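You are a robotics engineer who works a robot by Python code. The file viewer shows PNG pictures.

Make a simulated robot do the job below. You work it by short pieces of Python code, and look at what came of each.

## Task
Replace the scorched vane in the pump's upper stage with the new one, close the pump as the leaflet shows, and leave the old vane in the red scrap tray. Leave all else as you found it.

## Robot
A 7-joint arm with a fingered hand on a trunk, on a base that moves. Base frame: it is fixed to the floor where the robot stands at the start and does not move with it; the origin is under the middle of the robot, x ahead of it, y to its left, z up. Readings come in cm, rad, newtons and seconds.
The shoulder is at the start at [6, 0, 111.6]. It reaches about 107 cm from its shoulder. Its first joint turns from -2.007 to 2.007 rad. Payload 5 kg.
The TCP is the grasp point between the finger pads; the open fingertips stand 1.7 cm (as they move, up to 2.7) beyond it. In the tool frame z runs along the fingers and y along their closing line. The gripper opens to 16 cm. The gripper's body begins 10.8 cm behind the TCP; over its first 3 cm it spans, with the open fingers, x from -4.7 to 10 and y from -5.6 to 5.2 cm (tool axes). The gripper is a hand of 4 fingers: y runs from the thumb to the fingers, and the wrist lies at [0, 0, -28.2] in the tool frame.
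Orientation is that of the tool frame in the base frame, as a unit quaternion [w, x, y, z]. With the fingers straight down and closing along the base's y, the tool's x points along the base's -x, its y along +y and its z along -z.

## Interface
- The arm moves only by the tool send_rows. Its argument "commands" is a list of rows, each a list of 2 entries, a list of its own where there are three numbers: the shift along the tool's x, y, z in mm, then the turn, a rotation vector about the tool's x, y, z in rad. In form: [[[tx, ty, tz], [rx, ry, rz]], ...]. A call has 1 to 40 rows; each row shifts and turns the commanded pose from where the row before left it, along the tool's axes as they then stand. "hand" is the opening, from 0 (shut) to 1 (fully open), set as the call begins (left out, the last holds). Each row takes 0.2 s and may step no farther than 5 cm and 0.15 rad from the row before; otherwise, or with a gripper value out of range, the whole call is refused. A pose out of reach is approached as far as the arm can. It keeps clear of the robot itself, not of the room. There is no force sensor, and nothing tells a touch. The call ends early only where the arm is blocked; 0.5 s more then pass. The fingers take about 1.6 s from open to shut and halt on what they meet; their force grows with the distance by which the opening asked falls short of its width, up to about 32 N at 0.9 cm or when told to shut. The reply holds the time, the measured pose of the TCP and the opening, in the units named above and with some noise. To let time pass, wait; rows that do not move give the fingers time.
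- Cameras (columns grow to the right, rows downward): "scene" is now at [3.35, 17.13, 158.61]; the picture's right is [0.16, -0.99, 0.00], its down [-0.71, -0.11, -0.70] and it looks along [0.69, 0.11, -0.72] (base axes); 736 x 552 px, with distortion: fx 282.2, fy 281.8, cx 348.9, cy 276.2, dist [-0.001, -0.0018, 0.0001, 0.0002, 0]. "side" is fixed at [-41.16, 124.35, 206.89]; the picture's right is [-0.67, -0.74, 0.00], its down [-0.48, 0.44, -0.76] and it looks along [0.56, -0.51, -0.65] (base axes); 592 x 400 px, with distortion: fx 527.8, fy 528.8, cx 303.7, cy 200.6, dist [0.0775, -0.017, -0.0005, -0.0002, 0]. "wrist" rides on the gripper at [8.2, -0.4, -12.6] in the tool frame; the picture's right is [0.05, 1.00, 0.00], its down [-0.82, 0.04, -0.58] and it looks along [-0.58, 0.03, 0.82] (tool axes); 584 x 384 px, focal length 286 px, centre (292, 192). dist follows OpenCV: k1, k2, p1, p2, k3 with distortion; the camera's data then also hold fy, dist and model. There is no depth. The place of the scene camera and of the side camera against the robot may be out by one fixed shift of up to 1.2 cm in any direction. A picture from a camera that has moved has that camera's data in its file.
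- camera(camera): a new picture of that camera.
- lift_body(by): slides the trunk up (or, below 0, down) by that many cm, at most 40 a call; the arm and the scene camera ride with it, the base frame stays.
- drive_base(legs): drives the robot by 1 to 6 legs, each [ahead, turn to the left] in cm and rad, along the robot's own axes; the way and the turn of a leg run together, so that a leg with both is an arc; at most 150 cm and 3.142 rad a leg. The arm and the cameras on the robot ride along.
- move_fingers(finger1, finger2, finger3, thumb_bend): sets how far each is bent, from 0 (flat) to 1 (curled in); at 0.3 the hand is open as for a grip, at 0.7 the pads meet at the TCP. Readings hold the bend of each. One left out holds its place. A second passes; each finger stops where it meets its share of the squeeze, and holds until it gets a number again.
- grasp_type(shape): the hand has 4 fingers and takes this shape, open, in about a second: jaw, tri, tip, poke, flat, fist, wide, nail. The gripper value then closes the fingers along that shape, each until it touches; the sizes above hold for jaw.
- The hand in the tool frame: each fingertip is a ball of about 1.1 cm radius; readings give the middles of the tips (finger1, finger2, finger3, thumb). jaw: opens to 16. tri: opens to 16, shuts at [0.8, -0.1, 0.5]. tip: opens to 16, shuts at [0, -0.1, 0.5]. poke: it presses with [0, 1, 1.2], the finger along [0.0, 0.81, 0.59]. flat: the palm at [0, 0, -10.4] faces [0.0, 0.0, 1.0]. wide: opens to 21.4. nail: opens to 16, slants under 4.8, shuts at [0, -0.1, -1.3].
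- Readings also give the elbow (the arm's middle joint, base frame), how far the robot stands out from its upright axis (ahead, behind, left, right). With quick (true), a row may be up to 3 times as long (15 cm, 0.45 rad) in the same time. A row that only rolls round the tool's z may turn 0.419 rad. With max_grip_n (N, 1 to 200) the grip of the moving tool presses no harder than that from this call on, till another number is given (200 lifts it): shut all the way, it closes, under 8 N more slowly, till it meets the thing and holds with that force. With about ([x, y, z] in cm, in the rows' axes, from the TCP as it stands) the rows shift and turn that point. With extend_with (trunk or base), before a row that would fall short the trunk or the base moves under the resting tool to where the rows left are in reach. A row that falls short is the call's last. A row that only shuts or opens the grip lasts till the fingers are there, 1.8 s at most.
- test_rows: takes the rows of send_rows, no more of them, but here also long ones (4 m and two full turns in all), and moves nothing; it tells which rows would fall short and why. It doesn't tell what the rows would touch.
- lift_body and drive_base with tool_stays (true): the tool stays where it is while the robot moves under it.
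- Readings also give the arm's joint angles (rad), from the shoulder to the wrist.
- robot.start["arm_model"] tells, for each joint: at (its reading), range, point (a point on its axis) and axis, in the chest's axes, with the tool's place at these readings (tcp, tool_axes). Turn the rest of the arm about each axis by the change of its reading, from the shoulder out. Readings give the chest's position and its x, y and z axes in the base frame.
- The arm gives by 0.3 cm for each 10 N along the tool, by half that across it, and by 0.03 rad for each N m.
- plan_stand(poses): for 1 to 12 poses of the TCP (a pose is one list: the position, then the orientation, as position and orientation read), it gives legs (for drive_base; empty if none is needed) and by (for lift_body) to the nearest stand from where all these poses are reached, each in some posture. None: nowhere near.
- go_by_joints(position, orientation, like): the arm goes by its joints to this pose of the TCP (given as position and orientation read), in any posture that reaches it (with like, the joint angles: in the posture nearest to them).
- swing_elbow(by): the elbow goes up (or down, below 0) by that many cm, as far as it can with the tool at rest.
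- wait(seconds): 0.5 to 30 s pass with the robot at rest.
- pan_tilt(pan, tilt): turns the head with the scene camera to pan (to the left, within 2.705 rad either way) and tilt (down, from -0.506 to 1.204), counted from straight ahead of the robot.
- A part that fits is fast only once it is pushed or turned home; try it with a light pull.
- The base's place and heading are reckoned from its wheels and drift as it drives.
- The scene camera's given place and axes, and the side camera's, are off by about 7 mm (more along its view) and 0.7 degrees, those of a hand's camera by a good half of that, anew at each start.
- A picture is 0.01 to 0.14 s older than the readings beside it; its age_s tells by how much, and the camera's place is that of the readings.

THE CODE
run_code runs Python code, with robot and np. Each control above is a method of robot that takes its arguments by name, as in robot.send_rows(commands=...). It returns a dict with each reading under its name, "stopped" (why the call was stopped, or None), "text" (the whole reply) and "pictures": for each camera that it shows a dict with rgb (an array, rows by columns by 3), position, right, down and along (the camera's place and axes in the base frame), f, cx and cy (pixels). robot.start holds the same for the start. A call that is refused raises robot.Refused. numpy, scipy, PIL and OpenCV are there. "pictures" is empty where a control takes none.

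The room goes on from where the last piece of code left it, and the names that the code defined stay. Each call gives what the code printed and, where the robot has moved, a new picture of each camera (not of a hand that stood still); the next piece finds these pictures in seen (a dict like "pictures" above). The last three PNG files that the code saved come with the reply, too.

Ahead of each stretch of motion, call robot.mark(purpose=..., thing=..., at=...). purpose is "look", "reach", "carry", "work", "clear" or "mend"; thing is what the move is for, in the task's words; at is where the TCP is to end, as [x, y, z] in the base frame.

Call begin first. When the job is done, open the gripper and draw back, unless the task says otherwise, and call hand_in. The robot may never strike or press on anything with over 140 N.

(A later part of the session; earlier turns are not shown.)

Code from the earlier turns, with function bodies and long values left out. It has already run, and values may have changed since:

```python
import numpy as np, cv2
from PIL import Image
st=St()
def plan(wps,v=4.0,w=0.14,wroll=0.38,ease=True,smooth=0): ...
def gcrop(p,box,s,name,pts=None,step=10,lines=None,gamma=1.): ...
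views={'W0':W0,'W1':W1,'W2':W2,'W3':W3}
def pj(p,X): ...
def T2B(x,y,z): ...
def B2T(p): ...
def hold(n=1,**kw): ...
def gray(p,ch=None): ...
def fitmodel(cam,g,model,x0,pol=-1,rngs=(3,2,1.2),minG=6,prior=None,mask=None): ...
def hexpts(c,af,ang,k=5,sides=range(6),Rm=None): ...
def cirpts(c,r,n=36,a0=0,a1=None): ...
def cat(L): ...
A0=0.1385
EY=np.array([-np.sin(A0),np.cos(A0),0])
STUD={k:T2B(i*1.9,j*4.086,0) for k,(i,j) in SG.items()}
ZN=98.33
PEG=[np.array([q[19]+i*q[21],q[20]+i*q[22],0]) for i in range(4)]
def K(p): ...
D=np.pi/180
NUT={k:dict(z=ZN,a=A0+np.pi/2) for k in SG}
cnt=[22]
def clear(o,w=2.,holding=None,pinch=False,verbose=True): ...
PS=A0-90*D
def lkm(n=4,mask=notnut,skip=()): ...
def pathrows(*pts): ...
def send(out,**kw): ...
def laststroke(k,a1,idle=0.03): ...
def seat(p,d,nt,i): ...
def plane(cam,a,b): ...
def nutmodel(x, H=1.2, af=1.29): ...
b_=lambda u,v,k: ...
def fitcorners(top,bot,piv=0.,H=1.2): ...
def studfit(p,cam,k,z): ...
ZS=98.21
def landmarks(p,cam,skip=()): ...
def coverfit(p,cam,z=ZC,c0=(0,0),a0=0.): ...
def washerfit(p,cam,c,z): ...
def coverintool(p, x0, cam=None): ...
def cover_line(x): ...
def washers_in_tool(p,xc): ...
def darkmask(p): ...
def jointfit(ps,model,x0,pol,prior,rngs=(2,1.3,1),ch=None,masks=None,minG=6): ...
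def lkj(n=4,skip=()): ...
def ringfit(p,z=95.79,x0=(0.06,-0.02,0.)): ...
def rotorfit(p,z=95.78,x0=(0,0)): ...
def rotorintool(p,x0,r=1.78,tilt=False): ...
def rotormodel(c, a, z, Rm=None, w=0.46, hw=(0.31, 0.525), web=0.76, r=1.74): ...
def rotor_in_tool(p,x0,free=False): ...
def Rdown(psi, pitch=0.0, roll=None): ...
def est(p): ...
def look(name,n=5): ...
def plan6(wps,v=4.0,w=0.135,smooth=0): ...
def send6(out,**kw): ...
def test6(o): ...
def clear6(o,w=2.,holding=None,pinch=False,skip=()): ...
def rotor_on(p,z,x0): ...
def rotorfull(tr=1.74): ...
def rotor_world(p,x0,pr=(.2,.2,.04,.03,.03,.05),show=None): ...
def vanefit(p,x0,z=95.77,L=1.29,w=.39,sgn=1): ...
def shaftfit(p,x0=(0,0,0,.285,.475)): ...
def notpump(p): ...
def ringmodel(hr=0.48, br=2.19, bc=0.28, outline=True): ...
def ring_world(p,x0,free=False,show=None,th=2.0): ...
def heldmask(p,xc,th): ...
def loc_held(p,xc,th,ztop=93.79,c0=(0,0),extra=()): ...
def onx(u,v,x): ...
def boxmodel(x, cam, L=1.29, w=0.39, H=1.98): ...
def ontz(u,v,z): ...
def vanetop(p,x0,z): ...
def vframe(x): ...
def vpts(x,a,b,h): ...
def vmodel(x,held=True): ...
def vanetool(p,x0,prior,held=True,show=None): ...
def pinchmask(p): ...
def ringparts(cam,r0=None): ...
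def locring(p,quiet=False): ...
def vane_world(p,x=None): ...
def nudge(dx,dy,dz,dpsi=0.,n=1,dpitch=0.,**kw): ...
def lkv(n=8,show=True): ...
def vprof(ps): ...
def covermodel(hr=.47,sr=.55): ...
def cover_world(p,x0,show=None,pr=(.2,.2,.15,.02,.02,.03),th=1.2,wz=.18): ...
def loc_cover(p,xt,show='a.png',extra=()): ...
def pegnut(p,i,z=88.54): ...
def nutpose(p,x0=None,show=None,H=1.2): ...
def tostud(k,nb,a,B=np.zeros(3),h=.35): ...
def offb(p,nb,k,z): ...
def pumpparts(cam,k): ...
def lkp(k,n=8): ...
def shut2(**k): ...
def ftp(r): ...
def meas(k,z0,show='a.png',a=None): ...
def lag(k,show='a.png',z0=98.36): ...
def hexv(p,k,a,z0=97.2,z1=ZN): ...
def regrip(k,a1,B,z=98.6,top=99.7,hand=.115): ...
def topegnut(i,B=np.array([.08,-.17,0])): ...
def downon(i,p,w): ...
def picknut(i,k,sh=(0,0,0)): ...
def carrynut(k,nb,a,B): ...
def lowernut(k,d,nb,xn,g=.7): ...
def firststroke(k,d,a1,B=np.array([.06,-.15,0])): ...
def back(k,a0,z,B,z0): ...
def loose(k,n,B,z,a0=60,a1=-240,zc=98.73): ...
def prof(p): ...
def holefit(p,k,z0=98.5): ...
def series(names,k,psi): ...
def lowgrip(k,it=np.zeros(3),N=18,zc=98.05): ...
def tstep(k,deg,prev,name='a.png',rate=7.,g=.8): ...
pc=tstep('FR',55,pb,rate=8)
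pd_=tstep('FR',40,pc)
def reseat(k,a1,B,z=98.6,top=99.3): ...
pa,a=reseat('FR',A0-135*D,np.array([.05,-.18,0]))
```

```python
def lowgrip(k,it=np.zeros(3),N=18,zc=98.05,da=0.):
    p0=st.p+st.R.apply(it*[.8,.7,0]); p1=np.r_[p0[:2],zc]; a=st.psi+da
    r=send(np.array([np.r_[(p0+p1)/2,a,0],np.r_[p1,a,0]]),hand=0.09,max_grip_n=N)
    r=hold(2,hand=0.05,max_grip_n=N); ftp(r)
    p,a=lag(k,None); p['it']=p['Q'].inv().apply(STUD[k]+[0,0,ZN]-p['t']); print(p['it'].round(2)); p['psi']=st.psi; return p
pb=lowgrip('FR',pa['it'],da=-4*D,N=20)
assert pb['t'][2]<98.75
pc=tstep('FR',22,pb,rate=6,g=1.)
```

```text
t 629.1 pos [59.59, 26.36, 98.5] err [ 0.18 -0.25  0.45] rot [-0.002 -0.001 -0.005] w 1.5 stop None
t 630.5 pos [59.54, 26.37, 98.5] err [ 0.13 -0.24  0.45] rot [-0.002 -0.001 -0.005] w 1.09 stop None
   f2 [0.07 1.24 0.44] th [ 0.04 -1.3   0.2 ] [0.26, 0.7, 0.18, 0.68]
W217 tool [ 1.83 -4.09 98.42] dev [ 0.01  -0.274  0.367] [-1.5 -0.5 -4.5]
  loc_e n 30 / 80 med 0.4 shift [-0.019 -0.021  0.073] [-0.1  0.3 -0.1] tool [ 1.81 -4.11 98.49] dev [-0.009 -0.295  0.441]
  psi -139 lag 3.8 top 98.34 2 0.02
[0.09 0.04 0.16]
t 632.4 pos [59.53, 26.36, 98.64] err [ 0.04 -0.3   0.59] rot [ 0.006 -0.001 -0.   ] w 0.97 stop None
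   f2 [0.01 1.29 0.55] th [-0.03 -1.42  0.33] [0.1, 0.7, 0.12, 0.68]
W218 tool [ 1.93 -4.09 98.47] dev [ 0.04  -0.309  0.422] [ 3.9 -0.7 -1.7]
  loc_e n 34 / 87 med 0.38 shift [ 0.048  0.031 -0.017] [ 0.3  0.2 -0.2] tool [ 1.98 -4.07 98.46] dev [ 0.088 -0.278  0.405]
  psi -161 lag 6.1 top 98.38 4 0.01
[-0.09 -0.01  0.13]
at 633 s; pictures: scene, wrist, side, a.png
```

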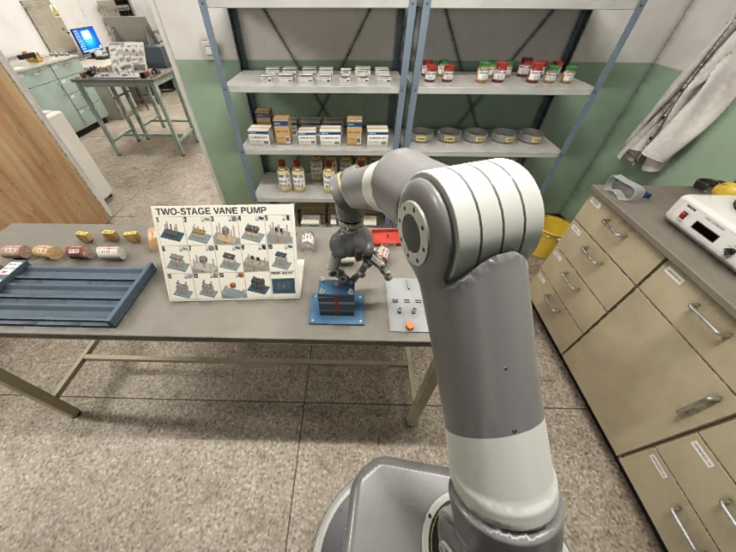

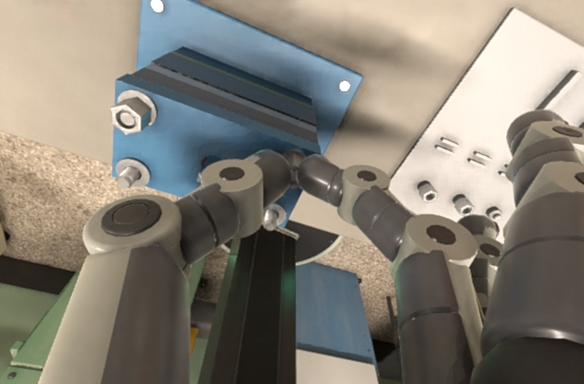

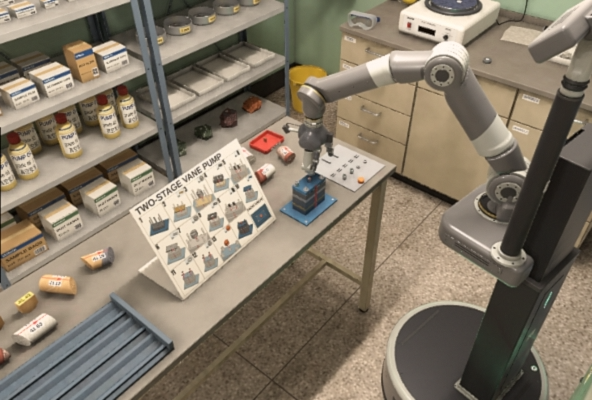

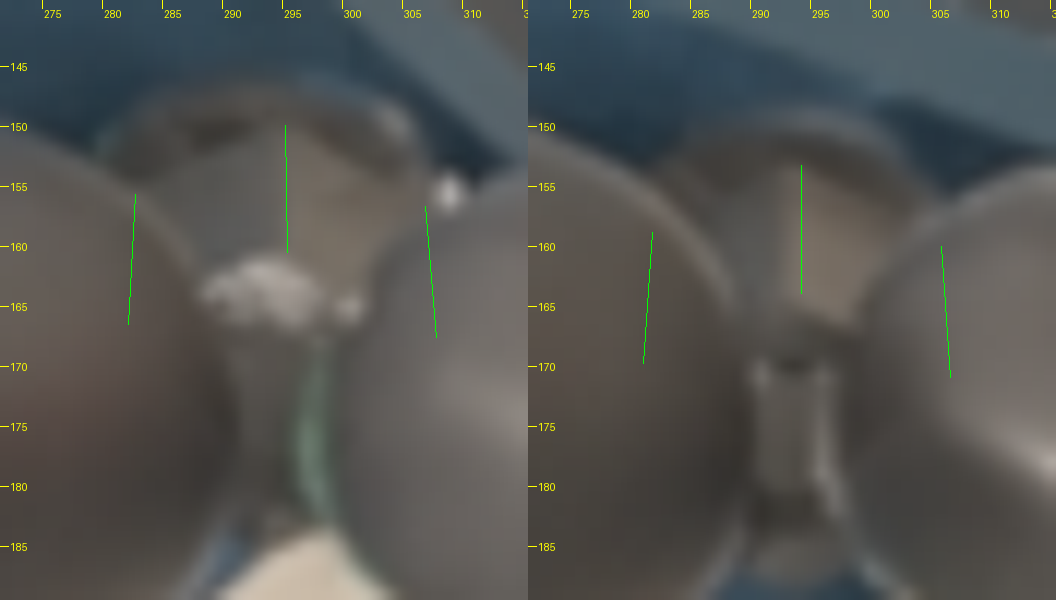

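```python
pd_=tstep('FR',22,pc,rate=6,g=.6)
```

```text
t 634.2 pos [59.51, 26.51, 98.53] err [ 0.07 -0.13  0.48] rot [-0.002 -0.002 -0.   ] w 0.97 stop None
   f2 [0.01 1.25 0.54] th [-0.03 -1.28  0.23] [0.27, 0.69, 0.27, 0.68]
W219 tool [ 1.87 -3.94 98.43] dev [ 0.007 -0.143  0.378] [ 0.3 -1.1  0.4]
  loc_e n 30 / 73 med 0.35 shift [ 0.002 -0.031  0.071] [-0.5  0.  -0.5] tool [ 1.87 -3.97 98.5 ] dev [ 0.008 -0.174  0.449]
  psi -183 lag 19.6 top 98.36 1 0.0
[0.04 0.12 0.17]
at 634 s; pictures: scene, wrist, side, a.png
```

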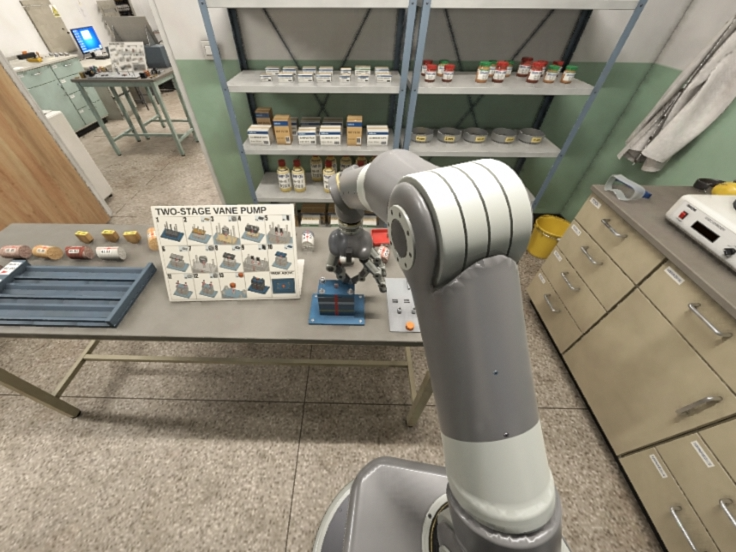

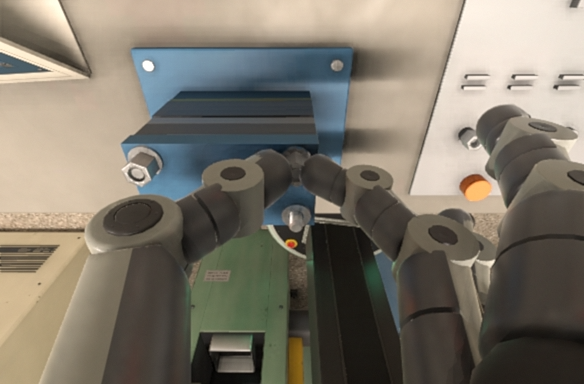

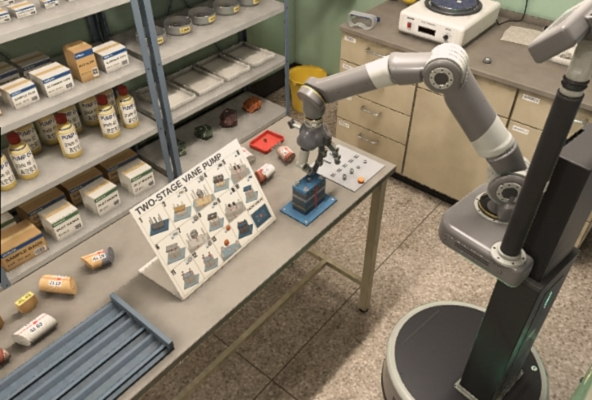

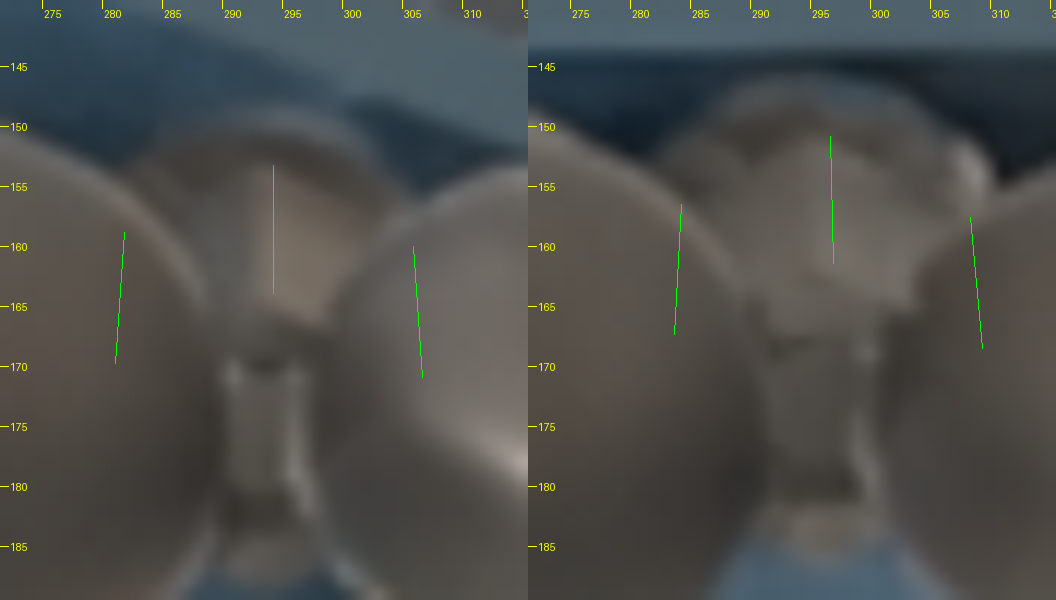

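```python
pe=tstep('FR',22,pd_,rate=6,g=.6)
```

```text
t 635.9 pos [59.5, 26.34, 98.59] err [ 0.04 -0.26  0.54] rot [-0.    -0.002  0.003] w 1.03 stop None
   f2 [0.01 1.25 0.54] th [ 0.04 -1.43  0.22] [0.26, 0.69, 0.27, 0.68]
W220 tool [ 1.82 -4.07 98.46] dev [-0.049 -0.249  0.413] [-0.3 -2.9  1.3]
  loc_e n 14 / 43 med 0.24 shift [0.056 0.033 0.008] [ 0.  -0.8 -0.1] tool [ 1.88 -4.04 98.47] dev [ 0.006 -0.216  0.421]
  psi -205 lag 6.6 top 98.42 3 0.03
[0.03 0.03 0.14]
at 636 s; pictures: scene, wrist, side, a.png
```

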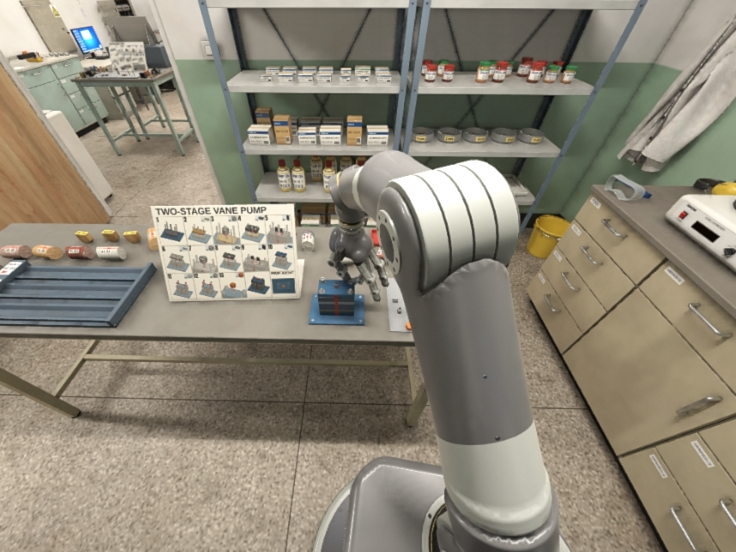

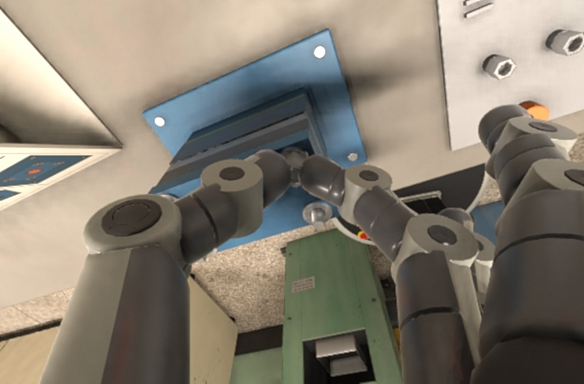

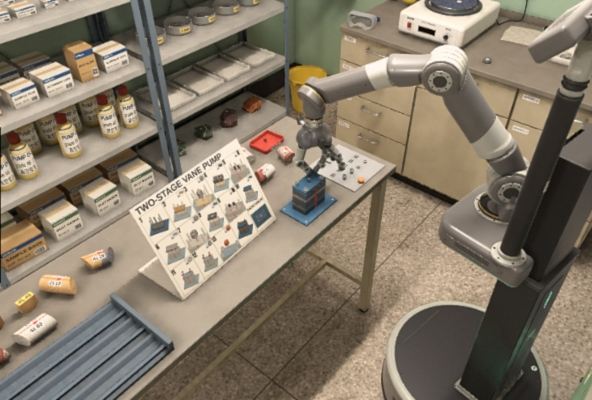

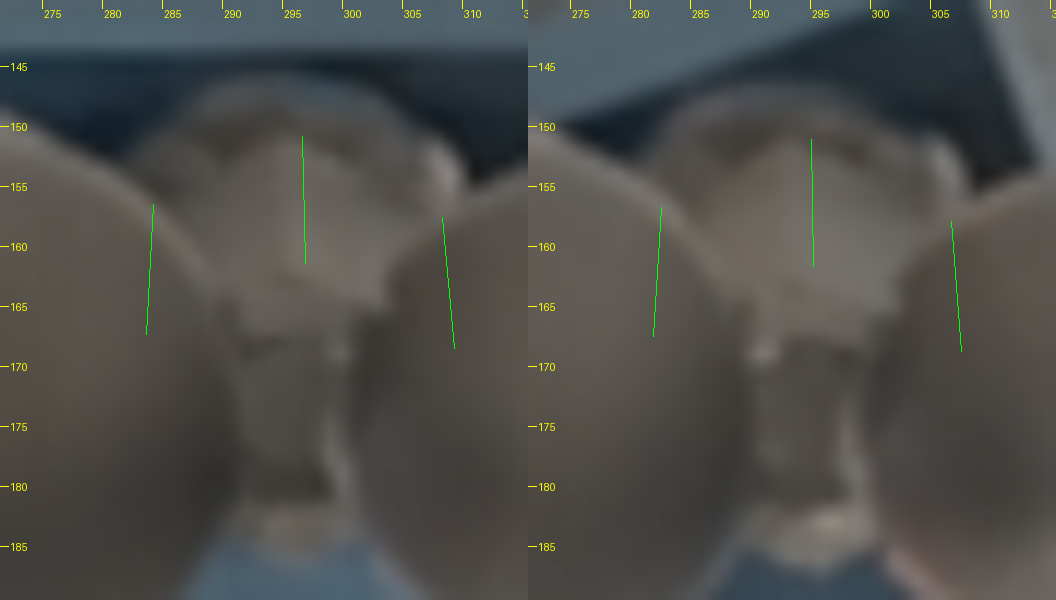

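```python
pf=tstep('FR',18,pe,rate=6,g=.6)
```

```text
t 637.2 pos [59.01, 26.81, 98.44] err [-0.47  0.22  0.39] rot [-0.005  0.004 -0.006] w 0.89 stop None
   f2 [0.01 1.03 0.37] th [ 0.01 -0.97  0.07] [0.27, 0.71, 0.27, 0.69]
W221 tool [ 1.33 -3.45 98.32] dev [-0.635  0.311  0.266] [-2.8  3.1 -5.1]
  loc_e n 17 / 56 med 0.38 shift [-0.024  0.081  0.009] [ 0.5  0.2 -0.6] tool [ 1.32 -3.37 98.32] dev [-0.66   0.392  0.275]
  psi -223 lag 30.8 top 98.36 6 0.03
[ 0.92  0.13 -0.01]
at 637 s; pictures: scene, wrist, side, a.png
```

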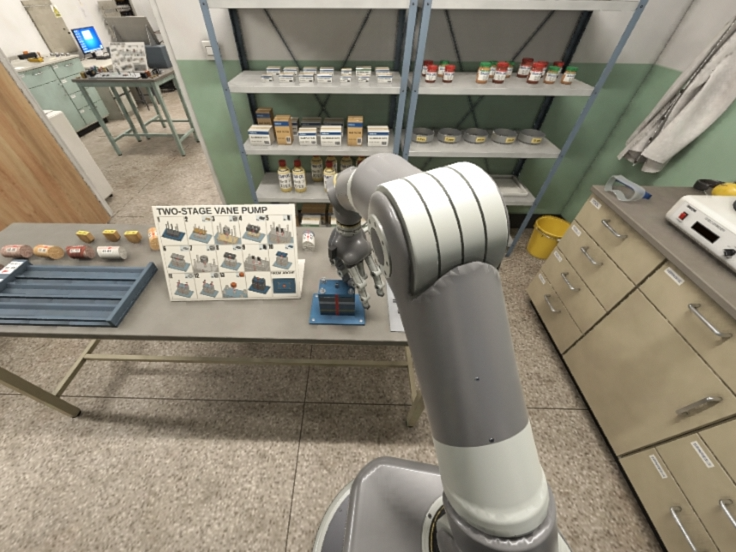

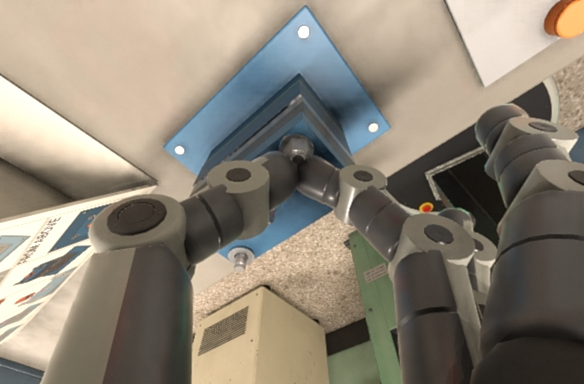

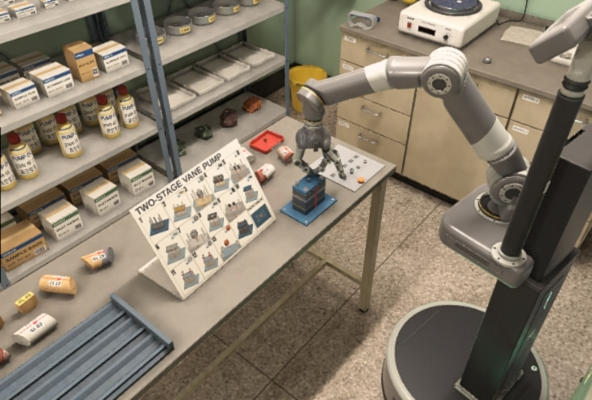

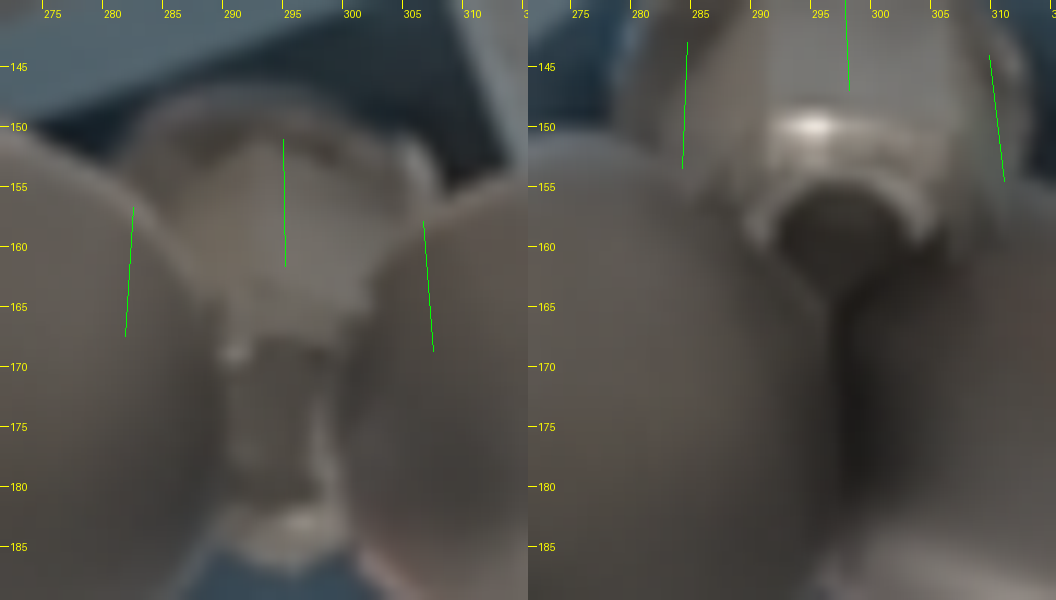

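```python
robot.mark(purpose='clear',thing='nut',at=list(STUD['FR']+[0,0,99.5]))
p1=STUD['FR']+[-.05,.12,99.45]; a0=st.psi
r=send(np.array([np.r_[st.p+[0,0,.55],a0,0],np.r_[st.p+[0,0,.9],a0,0],np.r_[p1-[0,0,.2],a0,0],np.r_[p1,a0,0]]),hand=0.135,max_grip_n=10); ftp(r)
pa,a=lag('FR',None,z0=98.3)
def depthfit(p,k,zt=98.33,show=None):
    cam=p['cam']; g=gray(p); dv=cam['position']-STUD[k]; b=np.arctan2(dv[1],dv[0])+np.pi
    # hole (on the nut's top) and stud's flat: both circles on the stud's axis; far arcs
    def mdl(x):
        c=STUD[k]+[x[0],x[1],0]
        return cat([cirpts(c+[0,0,ZS+x[2]],.44,15,b-1.5,b+1.5),cirpts(c+[0,0,ZS],x[3],13,b-1.5,b+1.5)])
    best=None
    for d in((0,0),(.06,0),(-.06,0),(0,.06),(0,-.06)):
        x,i=fitmodel(cam,g,mdl,[*d,zt-ZS,.31],pol=[1]*15+[-1]*13,rngs=(1.8,1.2,1),prior=[.3,.3,.3,.03],minG=3,mask=None)
        sc=i['n']-30*i['rms']
        if best is None or sc>best[0]: best=(sc,x,i)
    _,x,i=best; print('  nut top over stud',x[2].round(3),'r',x[3].round(3),'xy',x[:2].round(2),i['n'],round(i['rms'],2))
    c=pj(cam,STUD[k]+[x[0],x[1],ZS])[0].round().astype(int)
    return x,gcrop(p,(c[0]-14,c[1]-14,c[0]+14,c[1]+14),9,show,gamma=.7,step=0,pts=list(pj(cam,mdl(x)[0][::3])))
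ims=[]
for n,k in(('W10','NR'),('W33','NL'),('W50','FR'),('W68','FL'),('W185','FL'),('W191','FL'),('W192','FL'),('W210','FR'),('W216','FR'),('W%d'%cnt[0],'FR')):
    v=views[n]
    if 'cam' not in v: v['cam']=K(v)
    print(n,k,end=''); x,im=depthfit(v,k); ims.append(im)
W=Image.new('RGB',(252*5,252*2))
for j,im in enumerate(ims): W.paste(im,(252*(j%5),252*(j//5)))
W.save('a.png')
```

```text
t 638.8 pos [59.59, 26.31, 99.44] err [ 0.15 -0.16 -0.01] rot [-0.006  0.002 -0.006] w 2.21 stop None
   f2 [0.03 2.14 0.57] th [ 0.02 -2.4   0.39] [0.02, 0.65, 0.02, 0.64]
W222 tool [ 1.93 -4.17 99.47] dev [ 0.087 -0.199  0.022] [-3.7  0.6 -5.1]
  loc_e n 53 / 73 med 0.44 shift [ 0.008 -0.026  0.018] [-0.1 -0.3  0.3] tool [ 1.93 -4.2  99.49] dev [ 0.094 -0.225  0.041]
  psi -223 lag 26.7 top 98.42 34 0.07
W10 NR  nut top over stud 0.165 r 0.321 xy [ 0.   -0.01] 28 0.08
W33 NL  nut top over stud 0.14 r 0.341 xy [ 0.03 -0.01] 28 0.08
W50 FR  nut top over stud 0.158 r 0.319 xy [-0.02 -0.  ] 20 0.07
W68 FL  nut top over stud 0.177 r 0.349 xy [ 0.02 -0.01] 20 0.12
W185 FL  nut top over stud 0.206 r 0.341 xy [0.03 0.04] 28 0.09
W191 FL  nut top over stud 0.079 r 0.308 xy [0.   0.03] 28 0.07
W192 FL  nut top over stud 0.091 r 0.317 xy [-0.   -0.02] 28 0.09
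W210 FR  nut top over stud 0.138 r 0.306 xy [-0.03  0.02] 28 0.11
W216 FR  nut top over stud 0.184 r 0.362 xy [0.01 0.03] 28 0.06
W222 FR  nut top over stud 0.14 r 0.327 xy [-0.02  0.03] 28 0.12
at 639 s; pictures: scene, wrist, side, a.png
```

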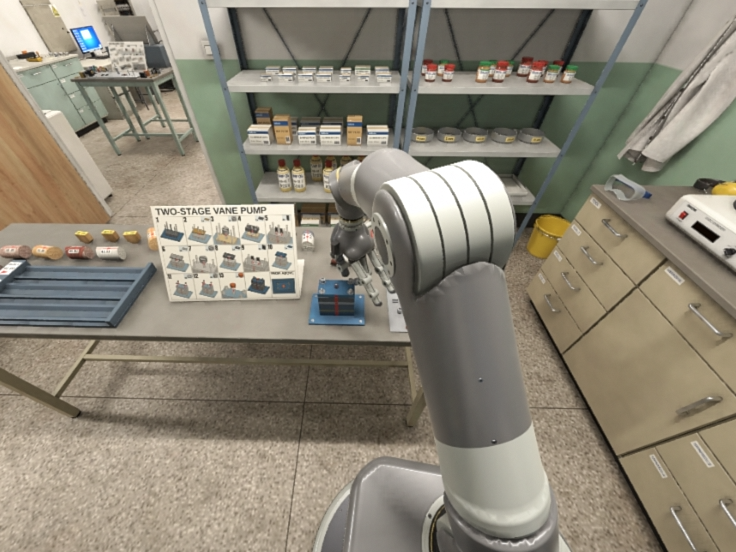

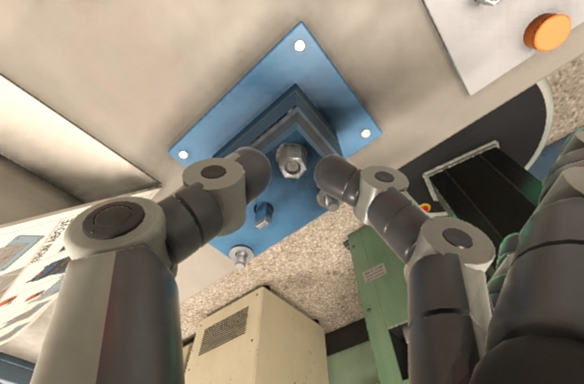

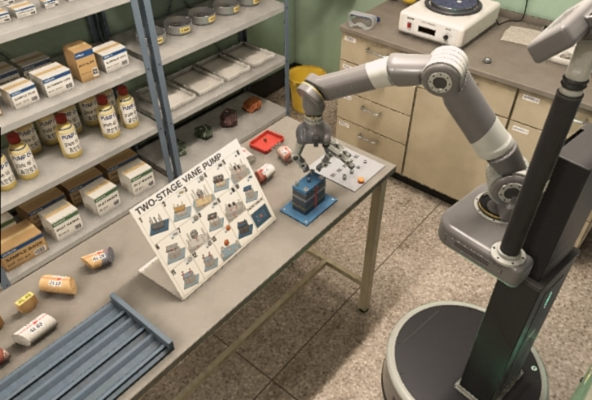

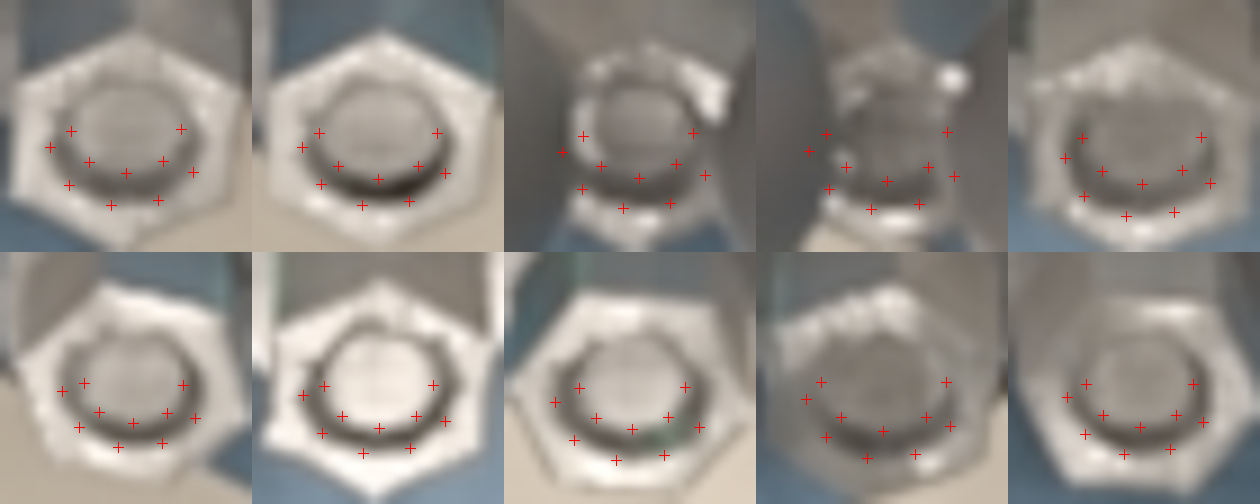

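```python
NUT['FR']=dict(z=98.32,a=A0+(-196+90)*D)
def topegnut(i,B=np.array([.2,-.12,0])):
    robot.mark(purpose='reach',thing='nut',at=list(PEG[i]+[0,0,88.6]))
    tgt=PEG[i]+[0,0,90.2]-B; t0=B2T(st.p); a0=st.psi; t1=B2T(tgt); f=lambda s:a0+(PS-a0)*s
    s=np.clip((t0[1]+10)/(t0[1]-t1[1])*.8+.2,.4,.8)
    o=plan([(np.r_[st.p[:2],101.3],f(.07)),(T2B(t0[0]*.6,-10.5,102),f(s)),(tgt+[0,0,4.5]+1.*EY,PS),(tgt,PS)],smooth=1.5); o=np.vstack([o,o[-1:]])
    p_=st.p.copy(),st.psi; st.p,st.psi=o[2][:3],o[2][3]; c=clear(o[3:],2,False,True); st.p,st.psi=p_
    assert c['pump']>.5 and c['leaf']>.8 and min(c['core1'],c['core2'])>.8 and np.hypot(*(o[0,:2]-st.p[:2]))<.15
    r=send(o,hand=0.135,max_grip_n=10); ftp(r)
    p=lkm(8); w,a=pegnut(p,i); return p,w,a
def downon(i,p,w):
    e=w+[0,0,.05]-p['t']; p0=st.p.copy(); tg=p0+e*[.6,.7,1]-[0,0,.12]
    send(pathrows(p0+(tg-p0)*[.7,.7,.3],p0+(tg-p0)*[1,1,.65],p0+(tg-p0)*[1,1,.9],tg))
    p=lkm(8); w,a=pegnut(p,i); gcrop(p,(245,125,345,215),7,'a.png',gamma=.7,pts=list(pj(p['cam'],hexpts(w,1.29,a,2)[0]))); return p,w,a
p,w,a=topegnut(1)
assert abs(a-A0)<.15
p,w,a=downon(1,p,w)
```

```text
clear {'pump': 1.4, 'table': 1.9, 'nut0': 2.8, 'nut1': 0.5}
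t 643.1 pos [58.88, 6.47, 90.15] err [-0.26 -0.13 -0.05] rot [-0.003 -0.003 -0.004] w 2.21 stop None
   f2 [0.03 2.14 0.57] th [ 0.02 -2.4   0.39] [0.02, 0.65, 0.02, 0.64]
W223 tool [ -1.34 -23.74  90.13] dev [-0.144 -0.166 -0.066] [-2.8 -1.6 -3.6]
  loc_e n 86 / 104 med 0.17 shift [ 0.045  0.055 -0.067] [ 0.9  0.4 -0.6] tool [ -1.29 -23.69  90.07] dev [-0.098 -0.111 -0.133]
  pegnut [-0.07 -0.05] ang -0.8 30 0.14 in tool [-0.087  0.218  1.527]
t 644.3 pos [59.33, 6.36, 88.51] err [ 0.05 -0.2  -0.09] rot [-0.004 -0.002 -0.004] w 2.21 stop None
W224 tool [ -1.04 -23.88  88.52] dev [ 0.035 -0.214 -0.08 ] [-3.  -1.2 -4.2]
  loc_e n 82 / 98 med 0.21 shift [ 0.097  0.07  -0.001] [ 0.1  0.3 -1.5] tool [ -0.94 -23.82  88.52] dev [ 0.132 -0.144 -0.082]
  pegnut [-0.06 -0.06] ang -0.1 30 0.17 in tool [ 0.02  -0.121 -0.019]
at 644 s; pictures: scene, wrist, side, a.png
```

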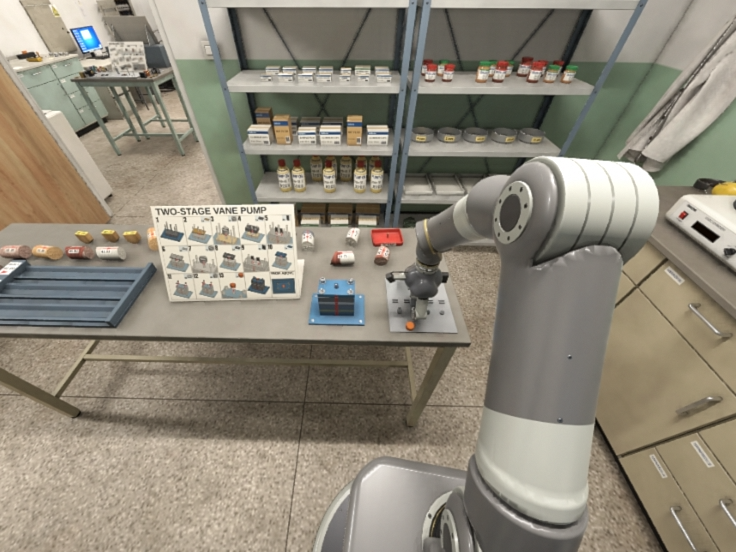

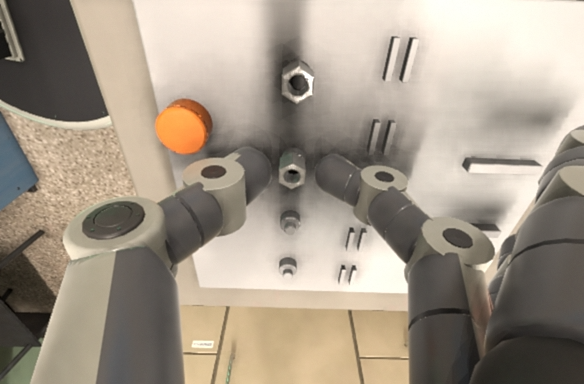

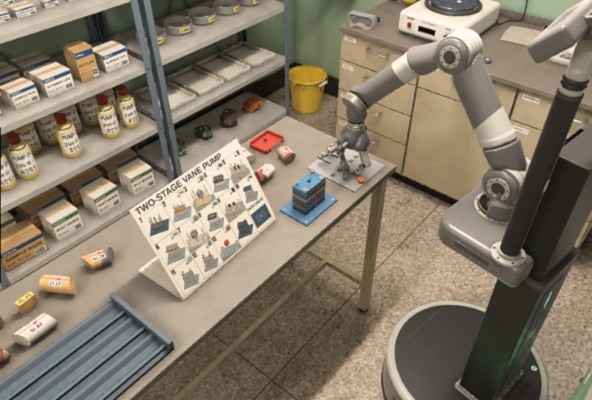

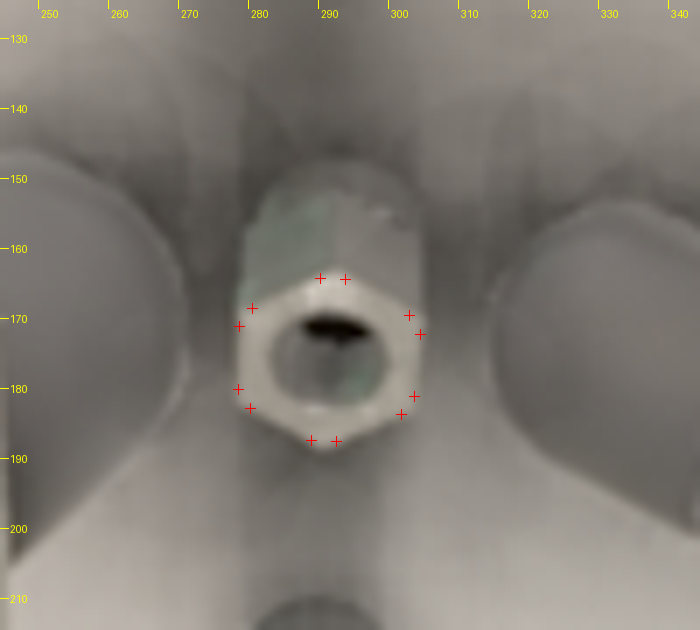

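```python
xn,nb=picknut(1,'NL',(-.09,0,.02))
```

```text
t 645.8 pos [59.4, 6.44, 88.72] err [ 0.21 -0.11  0.1 ] rot [-0.003 -0.003 -0.003] w 1.22 stop None
   f2 [-0.05  1.31  0.53] th [-0.04 -1.75  0.33] [0.18, 0.68, 0.18, 0.67]
  shut t 646.7 dev [ 0.21 -0.11  0.1 ] f2 1.31 th -1.75 [0.21, 0.68, 0.08, 0.67]
W225 tool [ -1.02 -23.81  88.67] dev [ 0.137 -0.136  0.042] [-2.3 -2.1 -4. ]
  loc_e n 82 / 97 med 0.19 shift [ 0.008  0.002 -0.02 ] [ 0.3  0.3 -1.6] tool [ -1.01 -23.81  88.64] dev [ 0.145 -0.134  0.022]
t 647.6 pos [59.19, 6.49, 90.05] err [ 0.   -0.06  0.03] rot [-0.003 -0.003 -0.003] w 10.46 stop None
   f2 [-0.05  1.31  0.53] th [-0.04 -1.75  0.33] [0.21, 0.69, 0.08, 0.67]
W226 tool [ -1.17 -23.75  90.07] dev [-0.018 -0.096  0.051] [-1.6 -3.  -3.7]
  loc_e n 93 / 110 med 0.25 shift [ 0.027 -0.009 -0.017] [ 0.1  0.1 -1.1] tool [ -1.14 -23.76  90.06] dev [ 0.01  -0.105  0.035]
  nut in tool top [-0.01  -0.     0.093] rot [2.5 1.2 0.4] bottom [ 0.016 -0.053  1.292] r 0.44 40 0.1
z0 0.105 nb [ 0.01  -0.053  1.3  ]
at 648 s; pictures: scene, wrist, side, a.png
```

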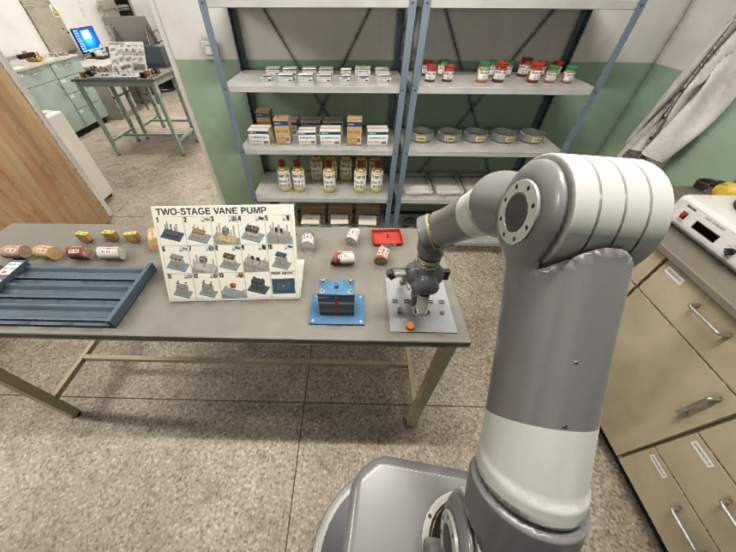

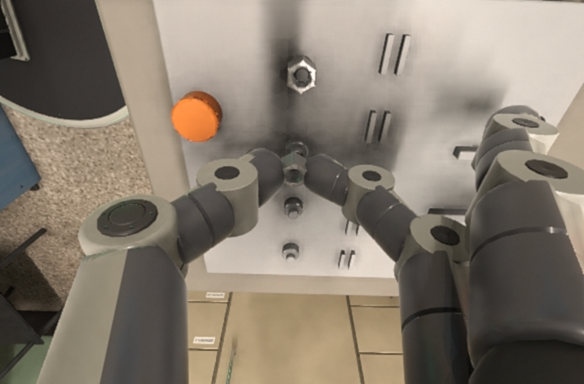

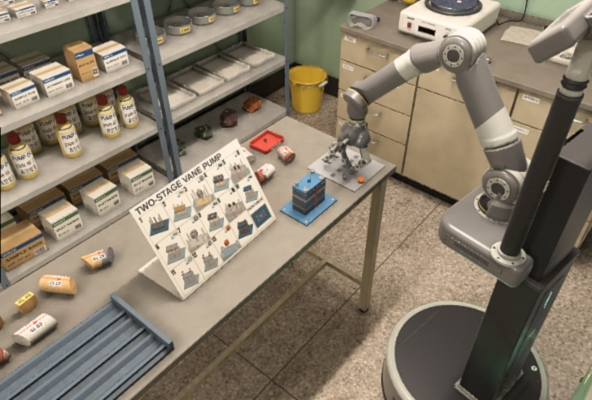

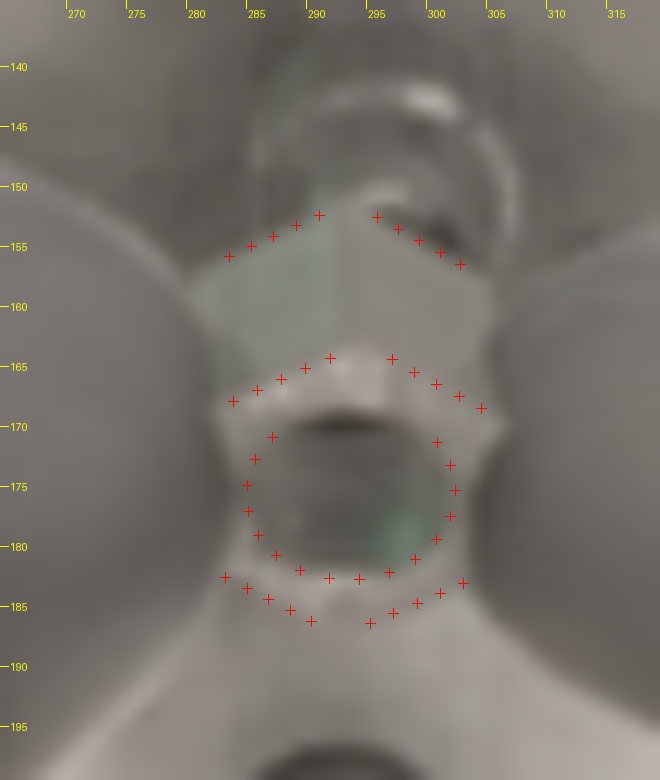

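```python
r=shut2(finger1=.02,finger3=.02)
assert max(r['bend'][0],r['bend'][2])<.13
p,d=carrynut('NL',nb,A0+88*D,np.array([.08,-.18,.08]))
nutpose(p,xn)
```

```text
shut t 648.5 dev [ 0.03 -0.08 -0.01] f2 1.31 th -1.75 [0.22, 0.69, 0.02, 0.67]
Traceback (most recent call last):
  File "code247", line 2, in <module>
    assert max(r['bend'][0],r['bend'][2])<.13
           ^^^^^^^^^^^^^^^^^^^^^^^^^^^^^^^^^^
AssertionError
at 649 s; pictures: scene, wrist, side
```

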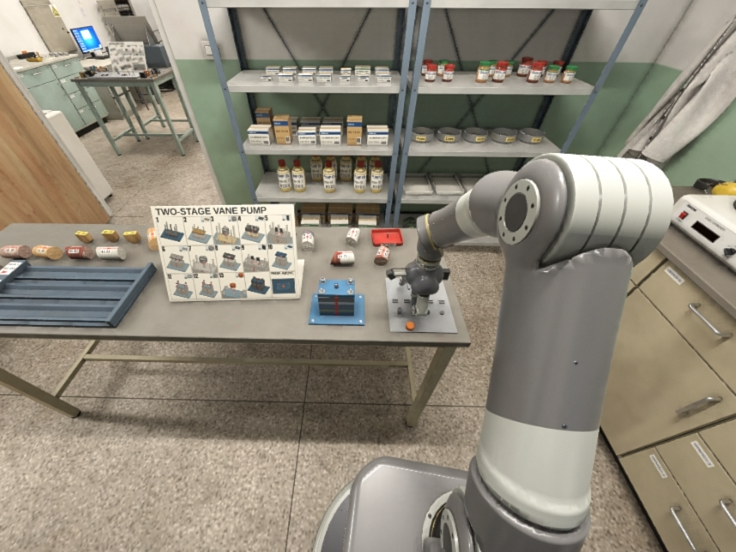

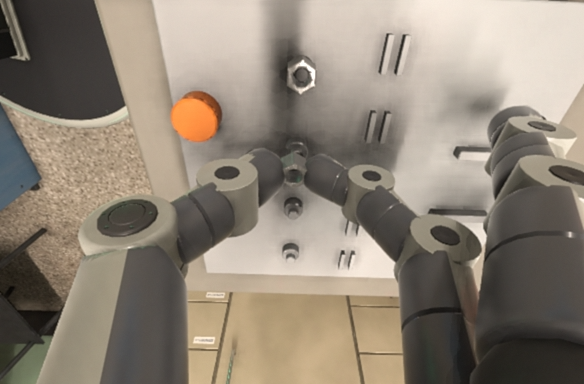

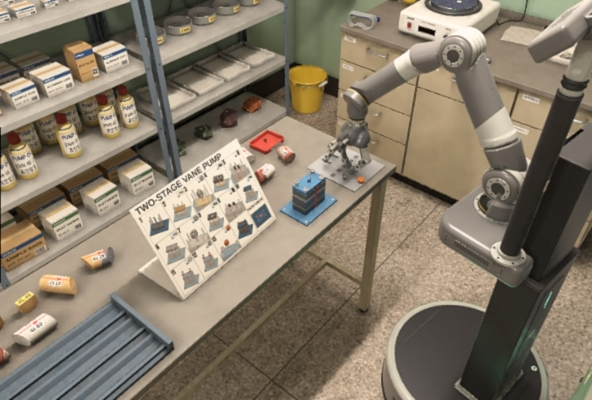

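```python
o=tostud('NL',nb,A0+88*D,np.array([.08,-.18,.08])); c=clear(o[:-5],1,None,True); assert c['pump']>.7
p,d=carrynut('NL',nb,A0+88*D,np.array([.08,-.18,.08]))
nutpose(p,xn)
```

```text
clear {'pump': 1.7, 'table': 1.7, 'nut0': 2.6}
clear {'pump': 1.7, 'table': 1.7, 'nut0': 2.6}
clear {'pump': 1.7, 'table': 3.7}
t 654.3 pos [54.56, 33.95, 99.99] err [ 0.09 -0.15  0.21] rot [ 0.    -0.003 -0.005] w 10.69 stop None
   f2 [-0.05  1.31  0.53] th [-0.04 -1.75  0.33] [0.21, 0.69, 0.02, 0.67]
W227 tool [-1.93  4.12 99.89] dev [ 0.098 -0.154  0.109] [ 0.3 -2.3 -3.8]
  loc_e n 36 / 55 med 0.34 shift [-0.013  0.012 -0.074] [-0.5 -0.5  0.2] tool [-1.94  4.13 99.81] dev [ 0.084 -0.142  0.035]
  nut bottom off [0.008 0.037 0.305]
  nut in tool top [-0.078 -0.024  0.212] rot [1.3 0.4 0.2] bottom [-0.069 -0.051  1.411] r 0.46 41 0.06
at 654 s; pictures: scene, wrist, side, a.png
```

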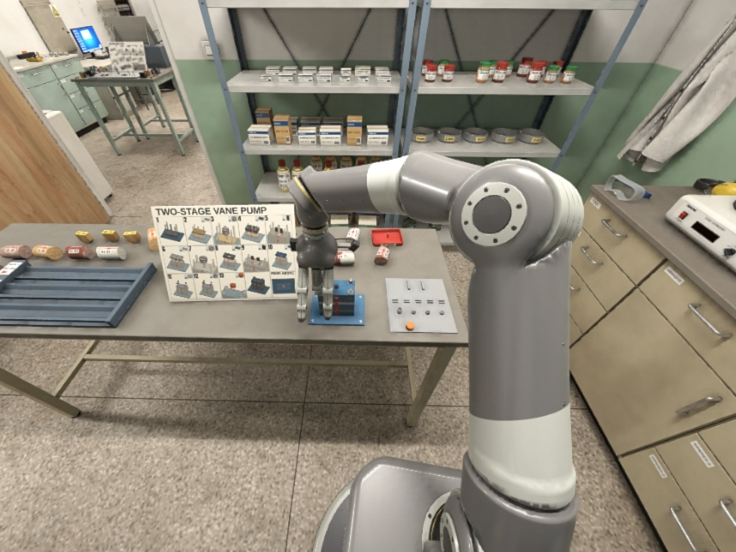

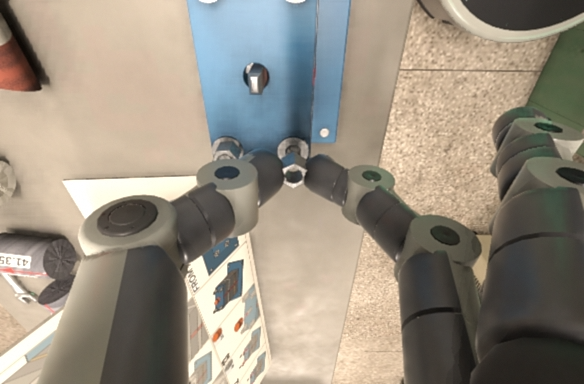

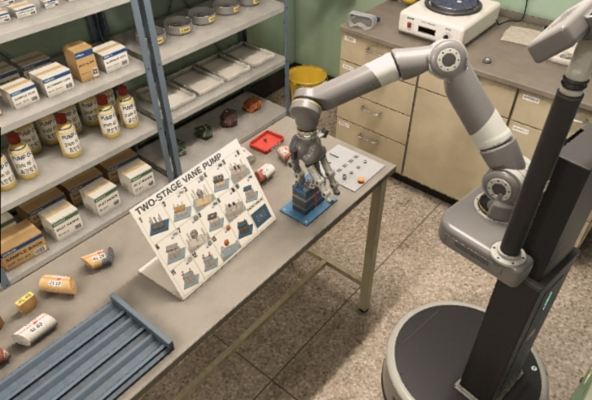

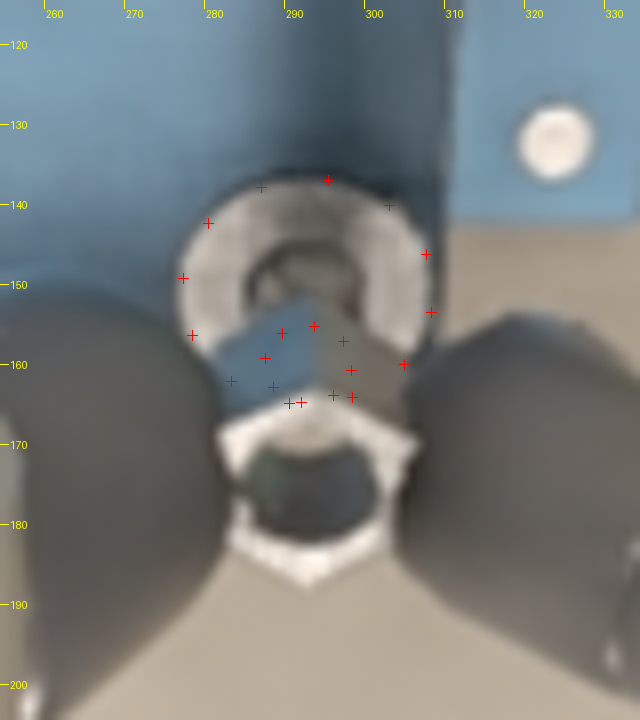

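```python
p,d=lowernut('NL',d*[0,0,1],nb,xn)
```

```text
t 655.4 pos [54.56, 33.95, 99.17] err [ 0.09 -0.15  0.05] rot [ 0.    -0.003 -0.005] w 10.69 stop None
W228 tool [-2.    4.21 99.14] dev [ 0.012 -0.077  0.011] [ 0.1 -2.1 -4. ]
  loc_e n 35 / 52 med 0.33 shift [-0.016  0.005 -0.089] [-0.5 -0.3  0.5] tool [-2.02  4.22 99.05] dev [-0.004 -0.072 -0.078]
  nut bottom off [-0.081  0.107  0.117]
  nut in tool top [-0.036 -0.028  0.147] rot [1.6 0.7 1. ] bottom [-0.021 -0.062  1.346] r 0.45 40 0.05
at 655 s; pictures: scene, wrist, side, a.png
```

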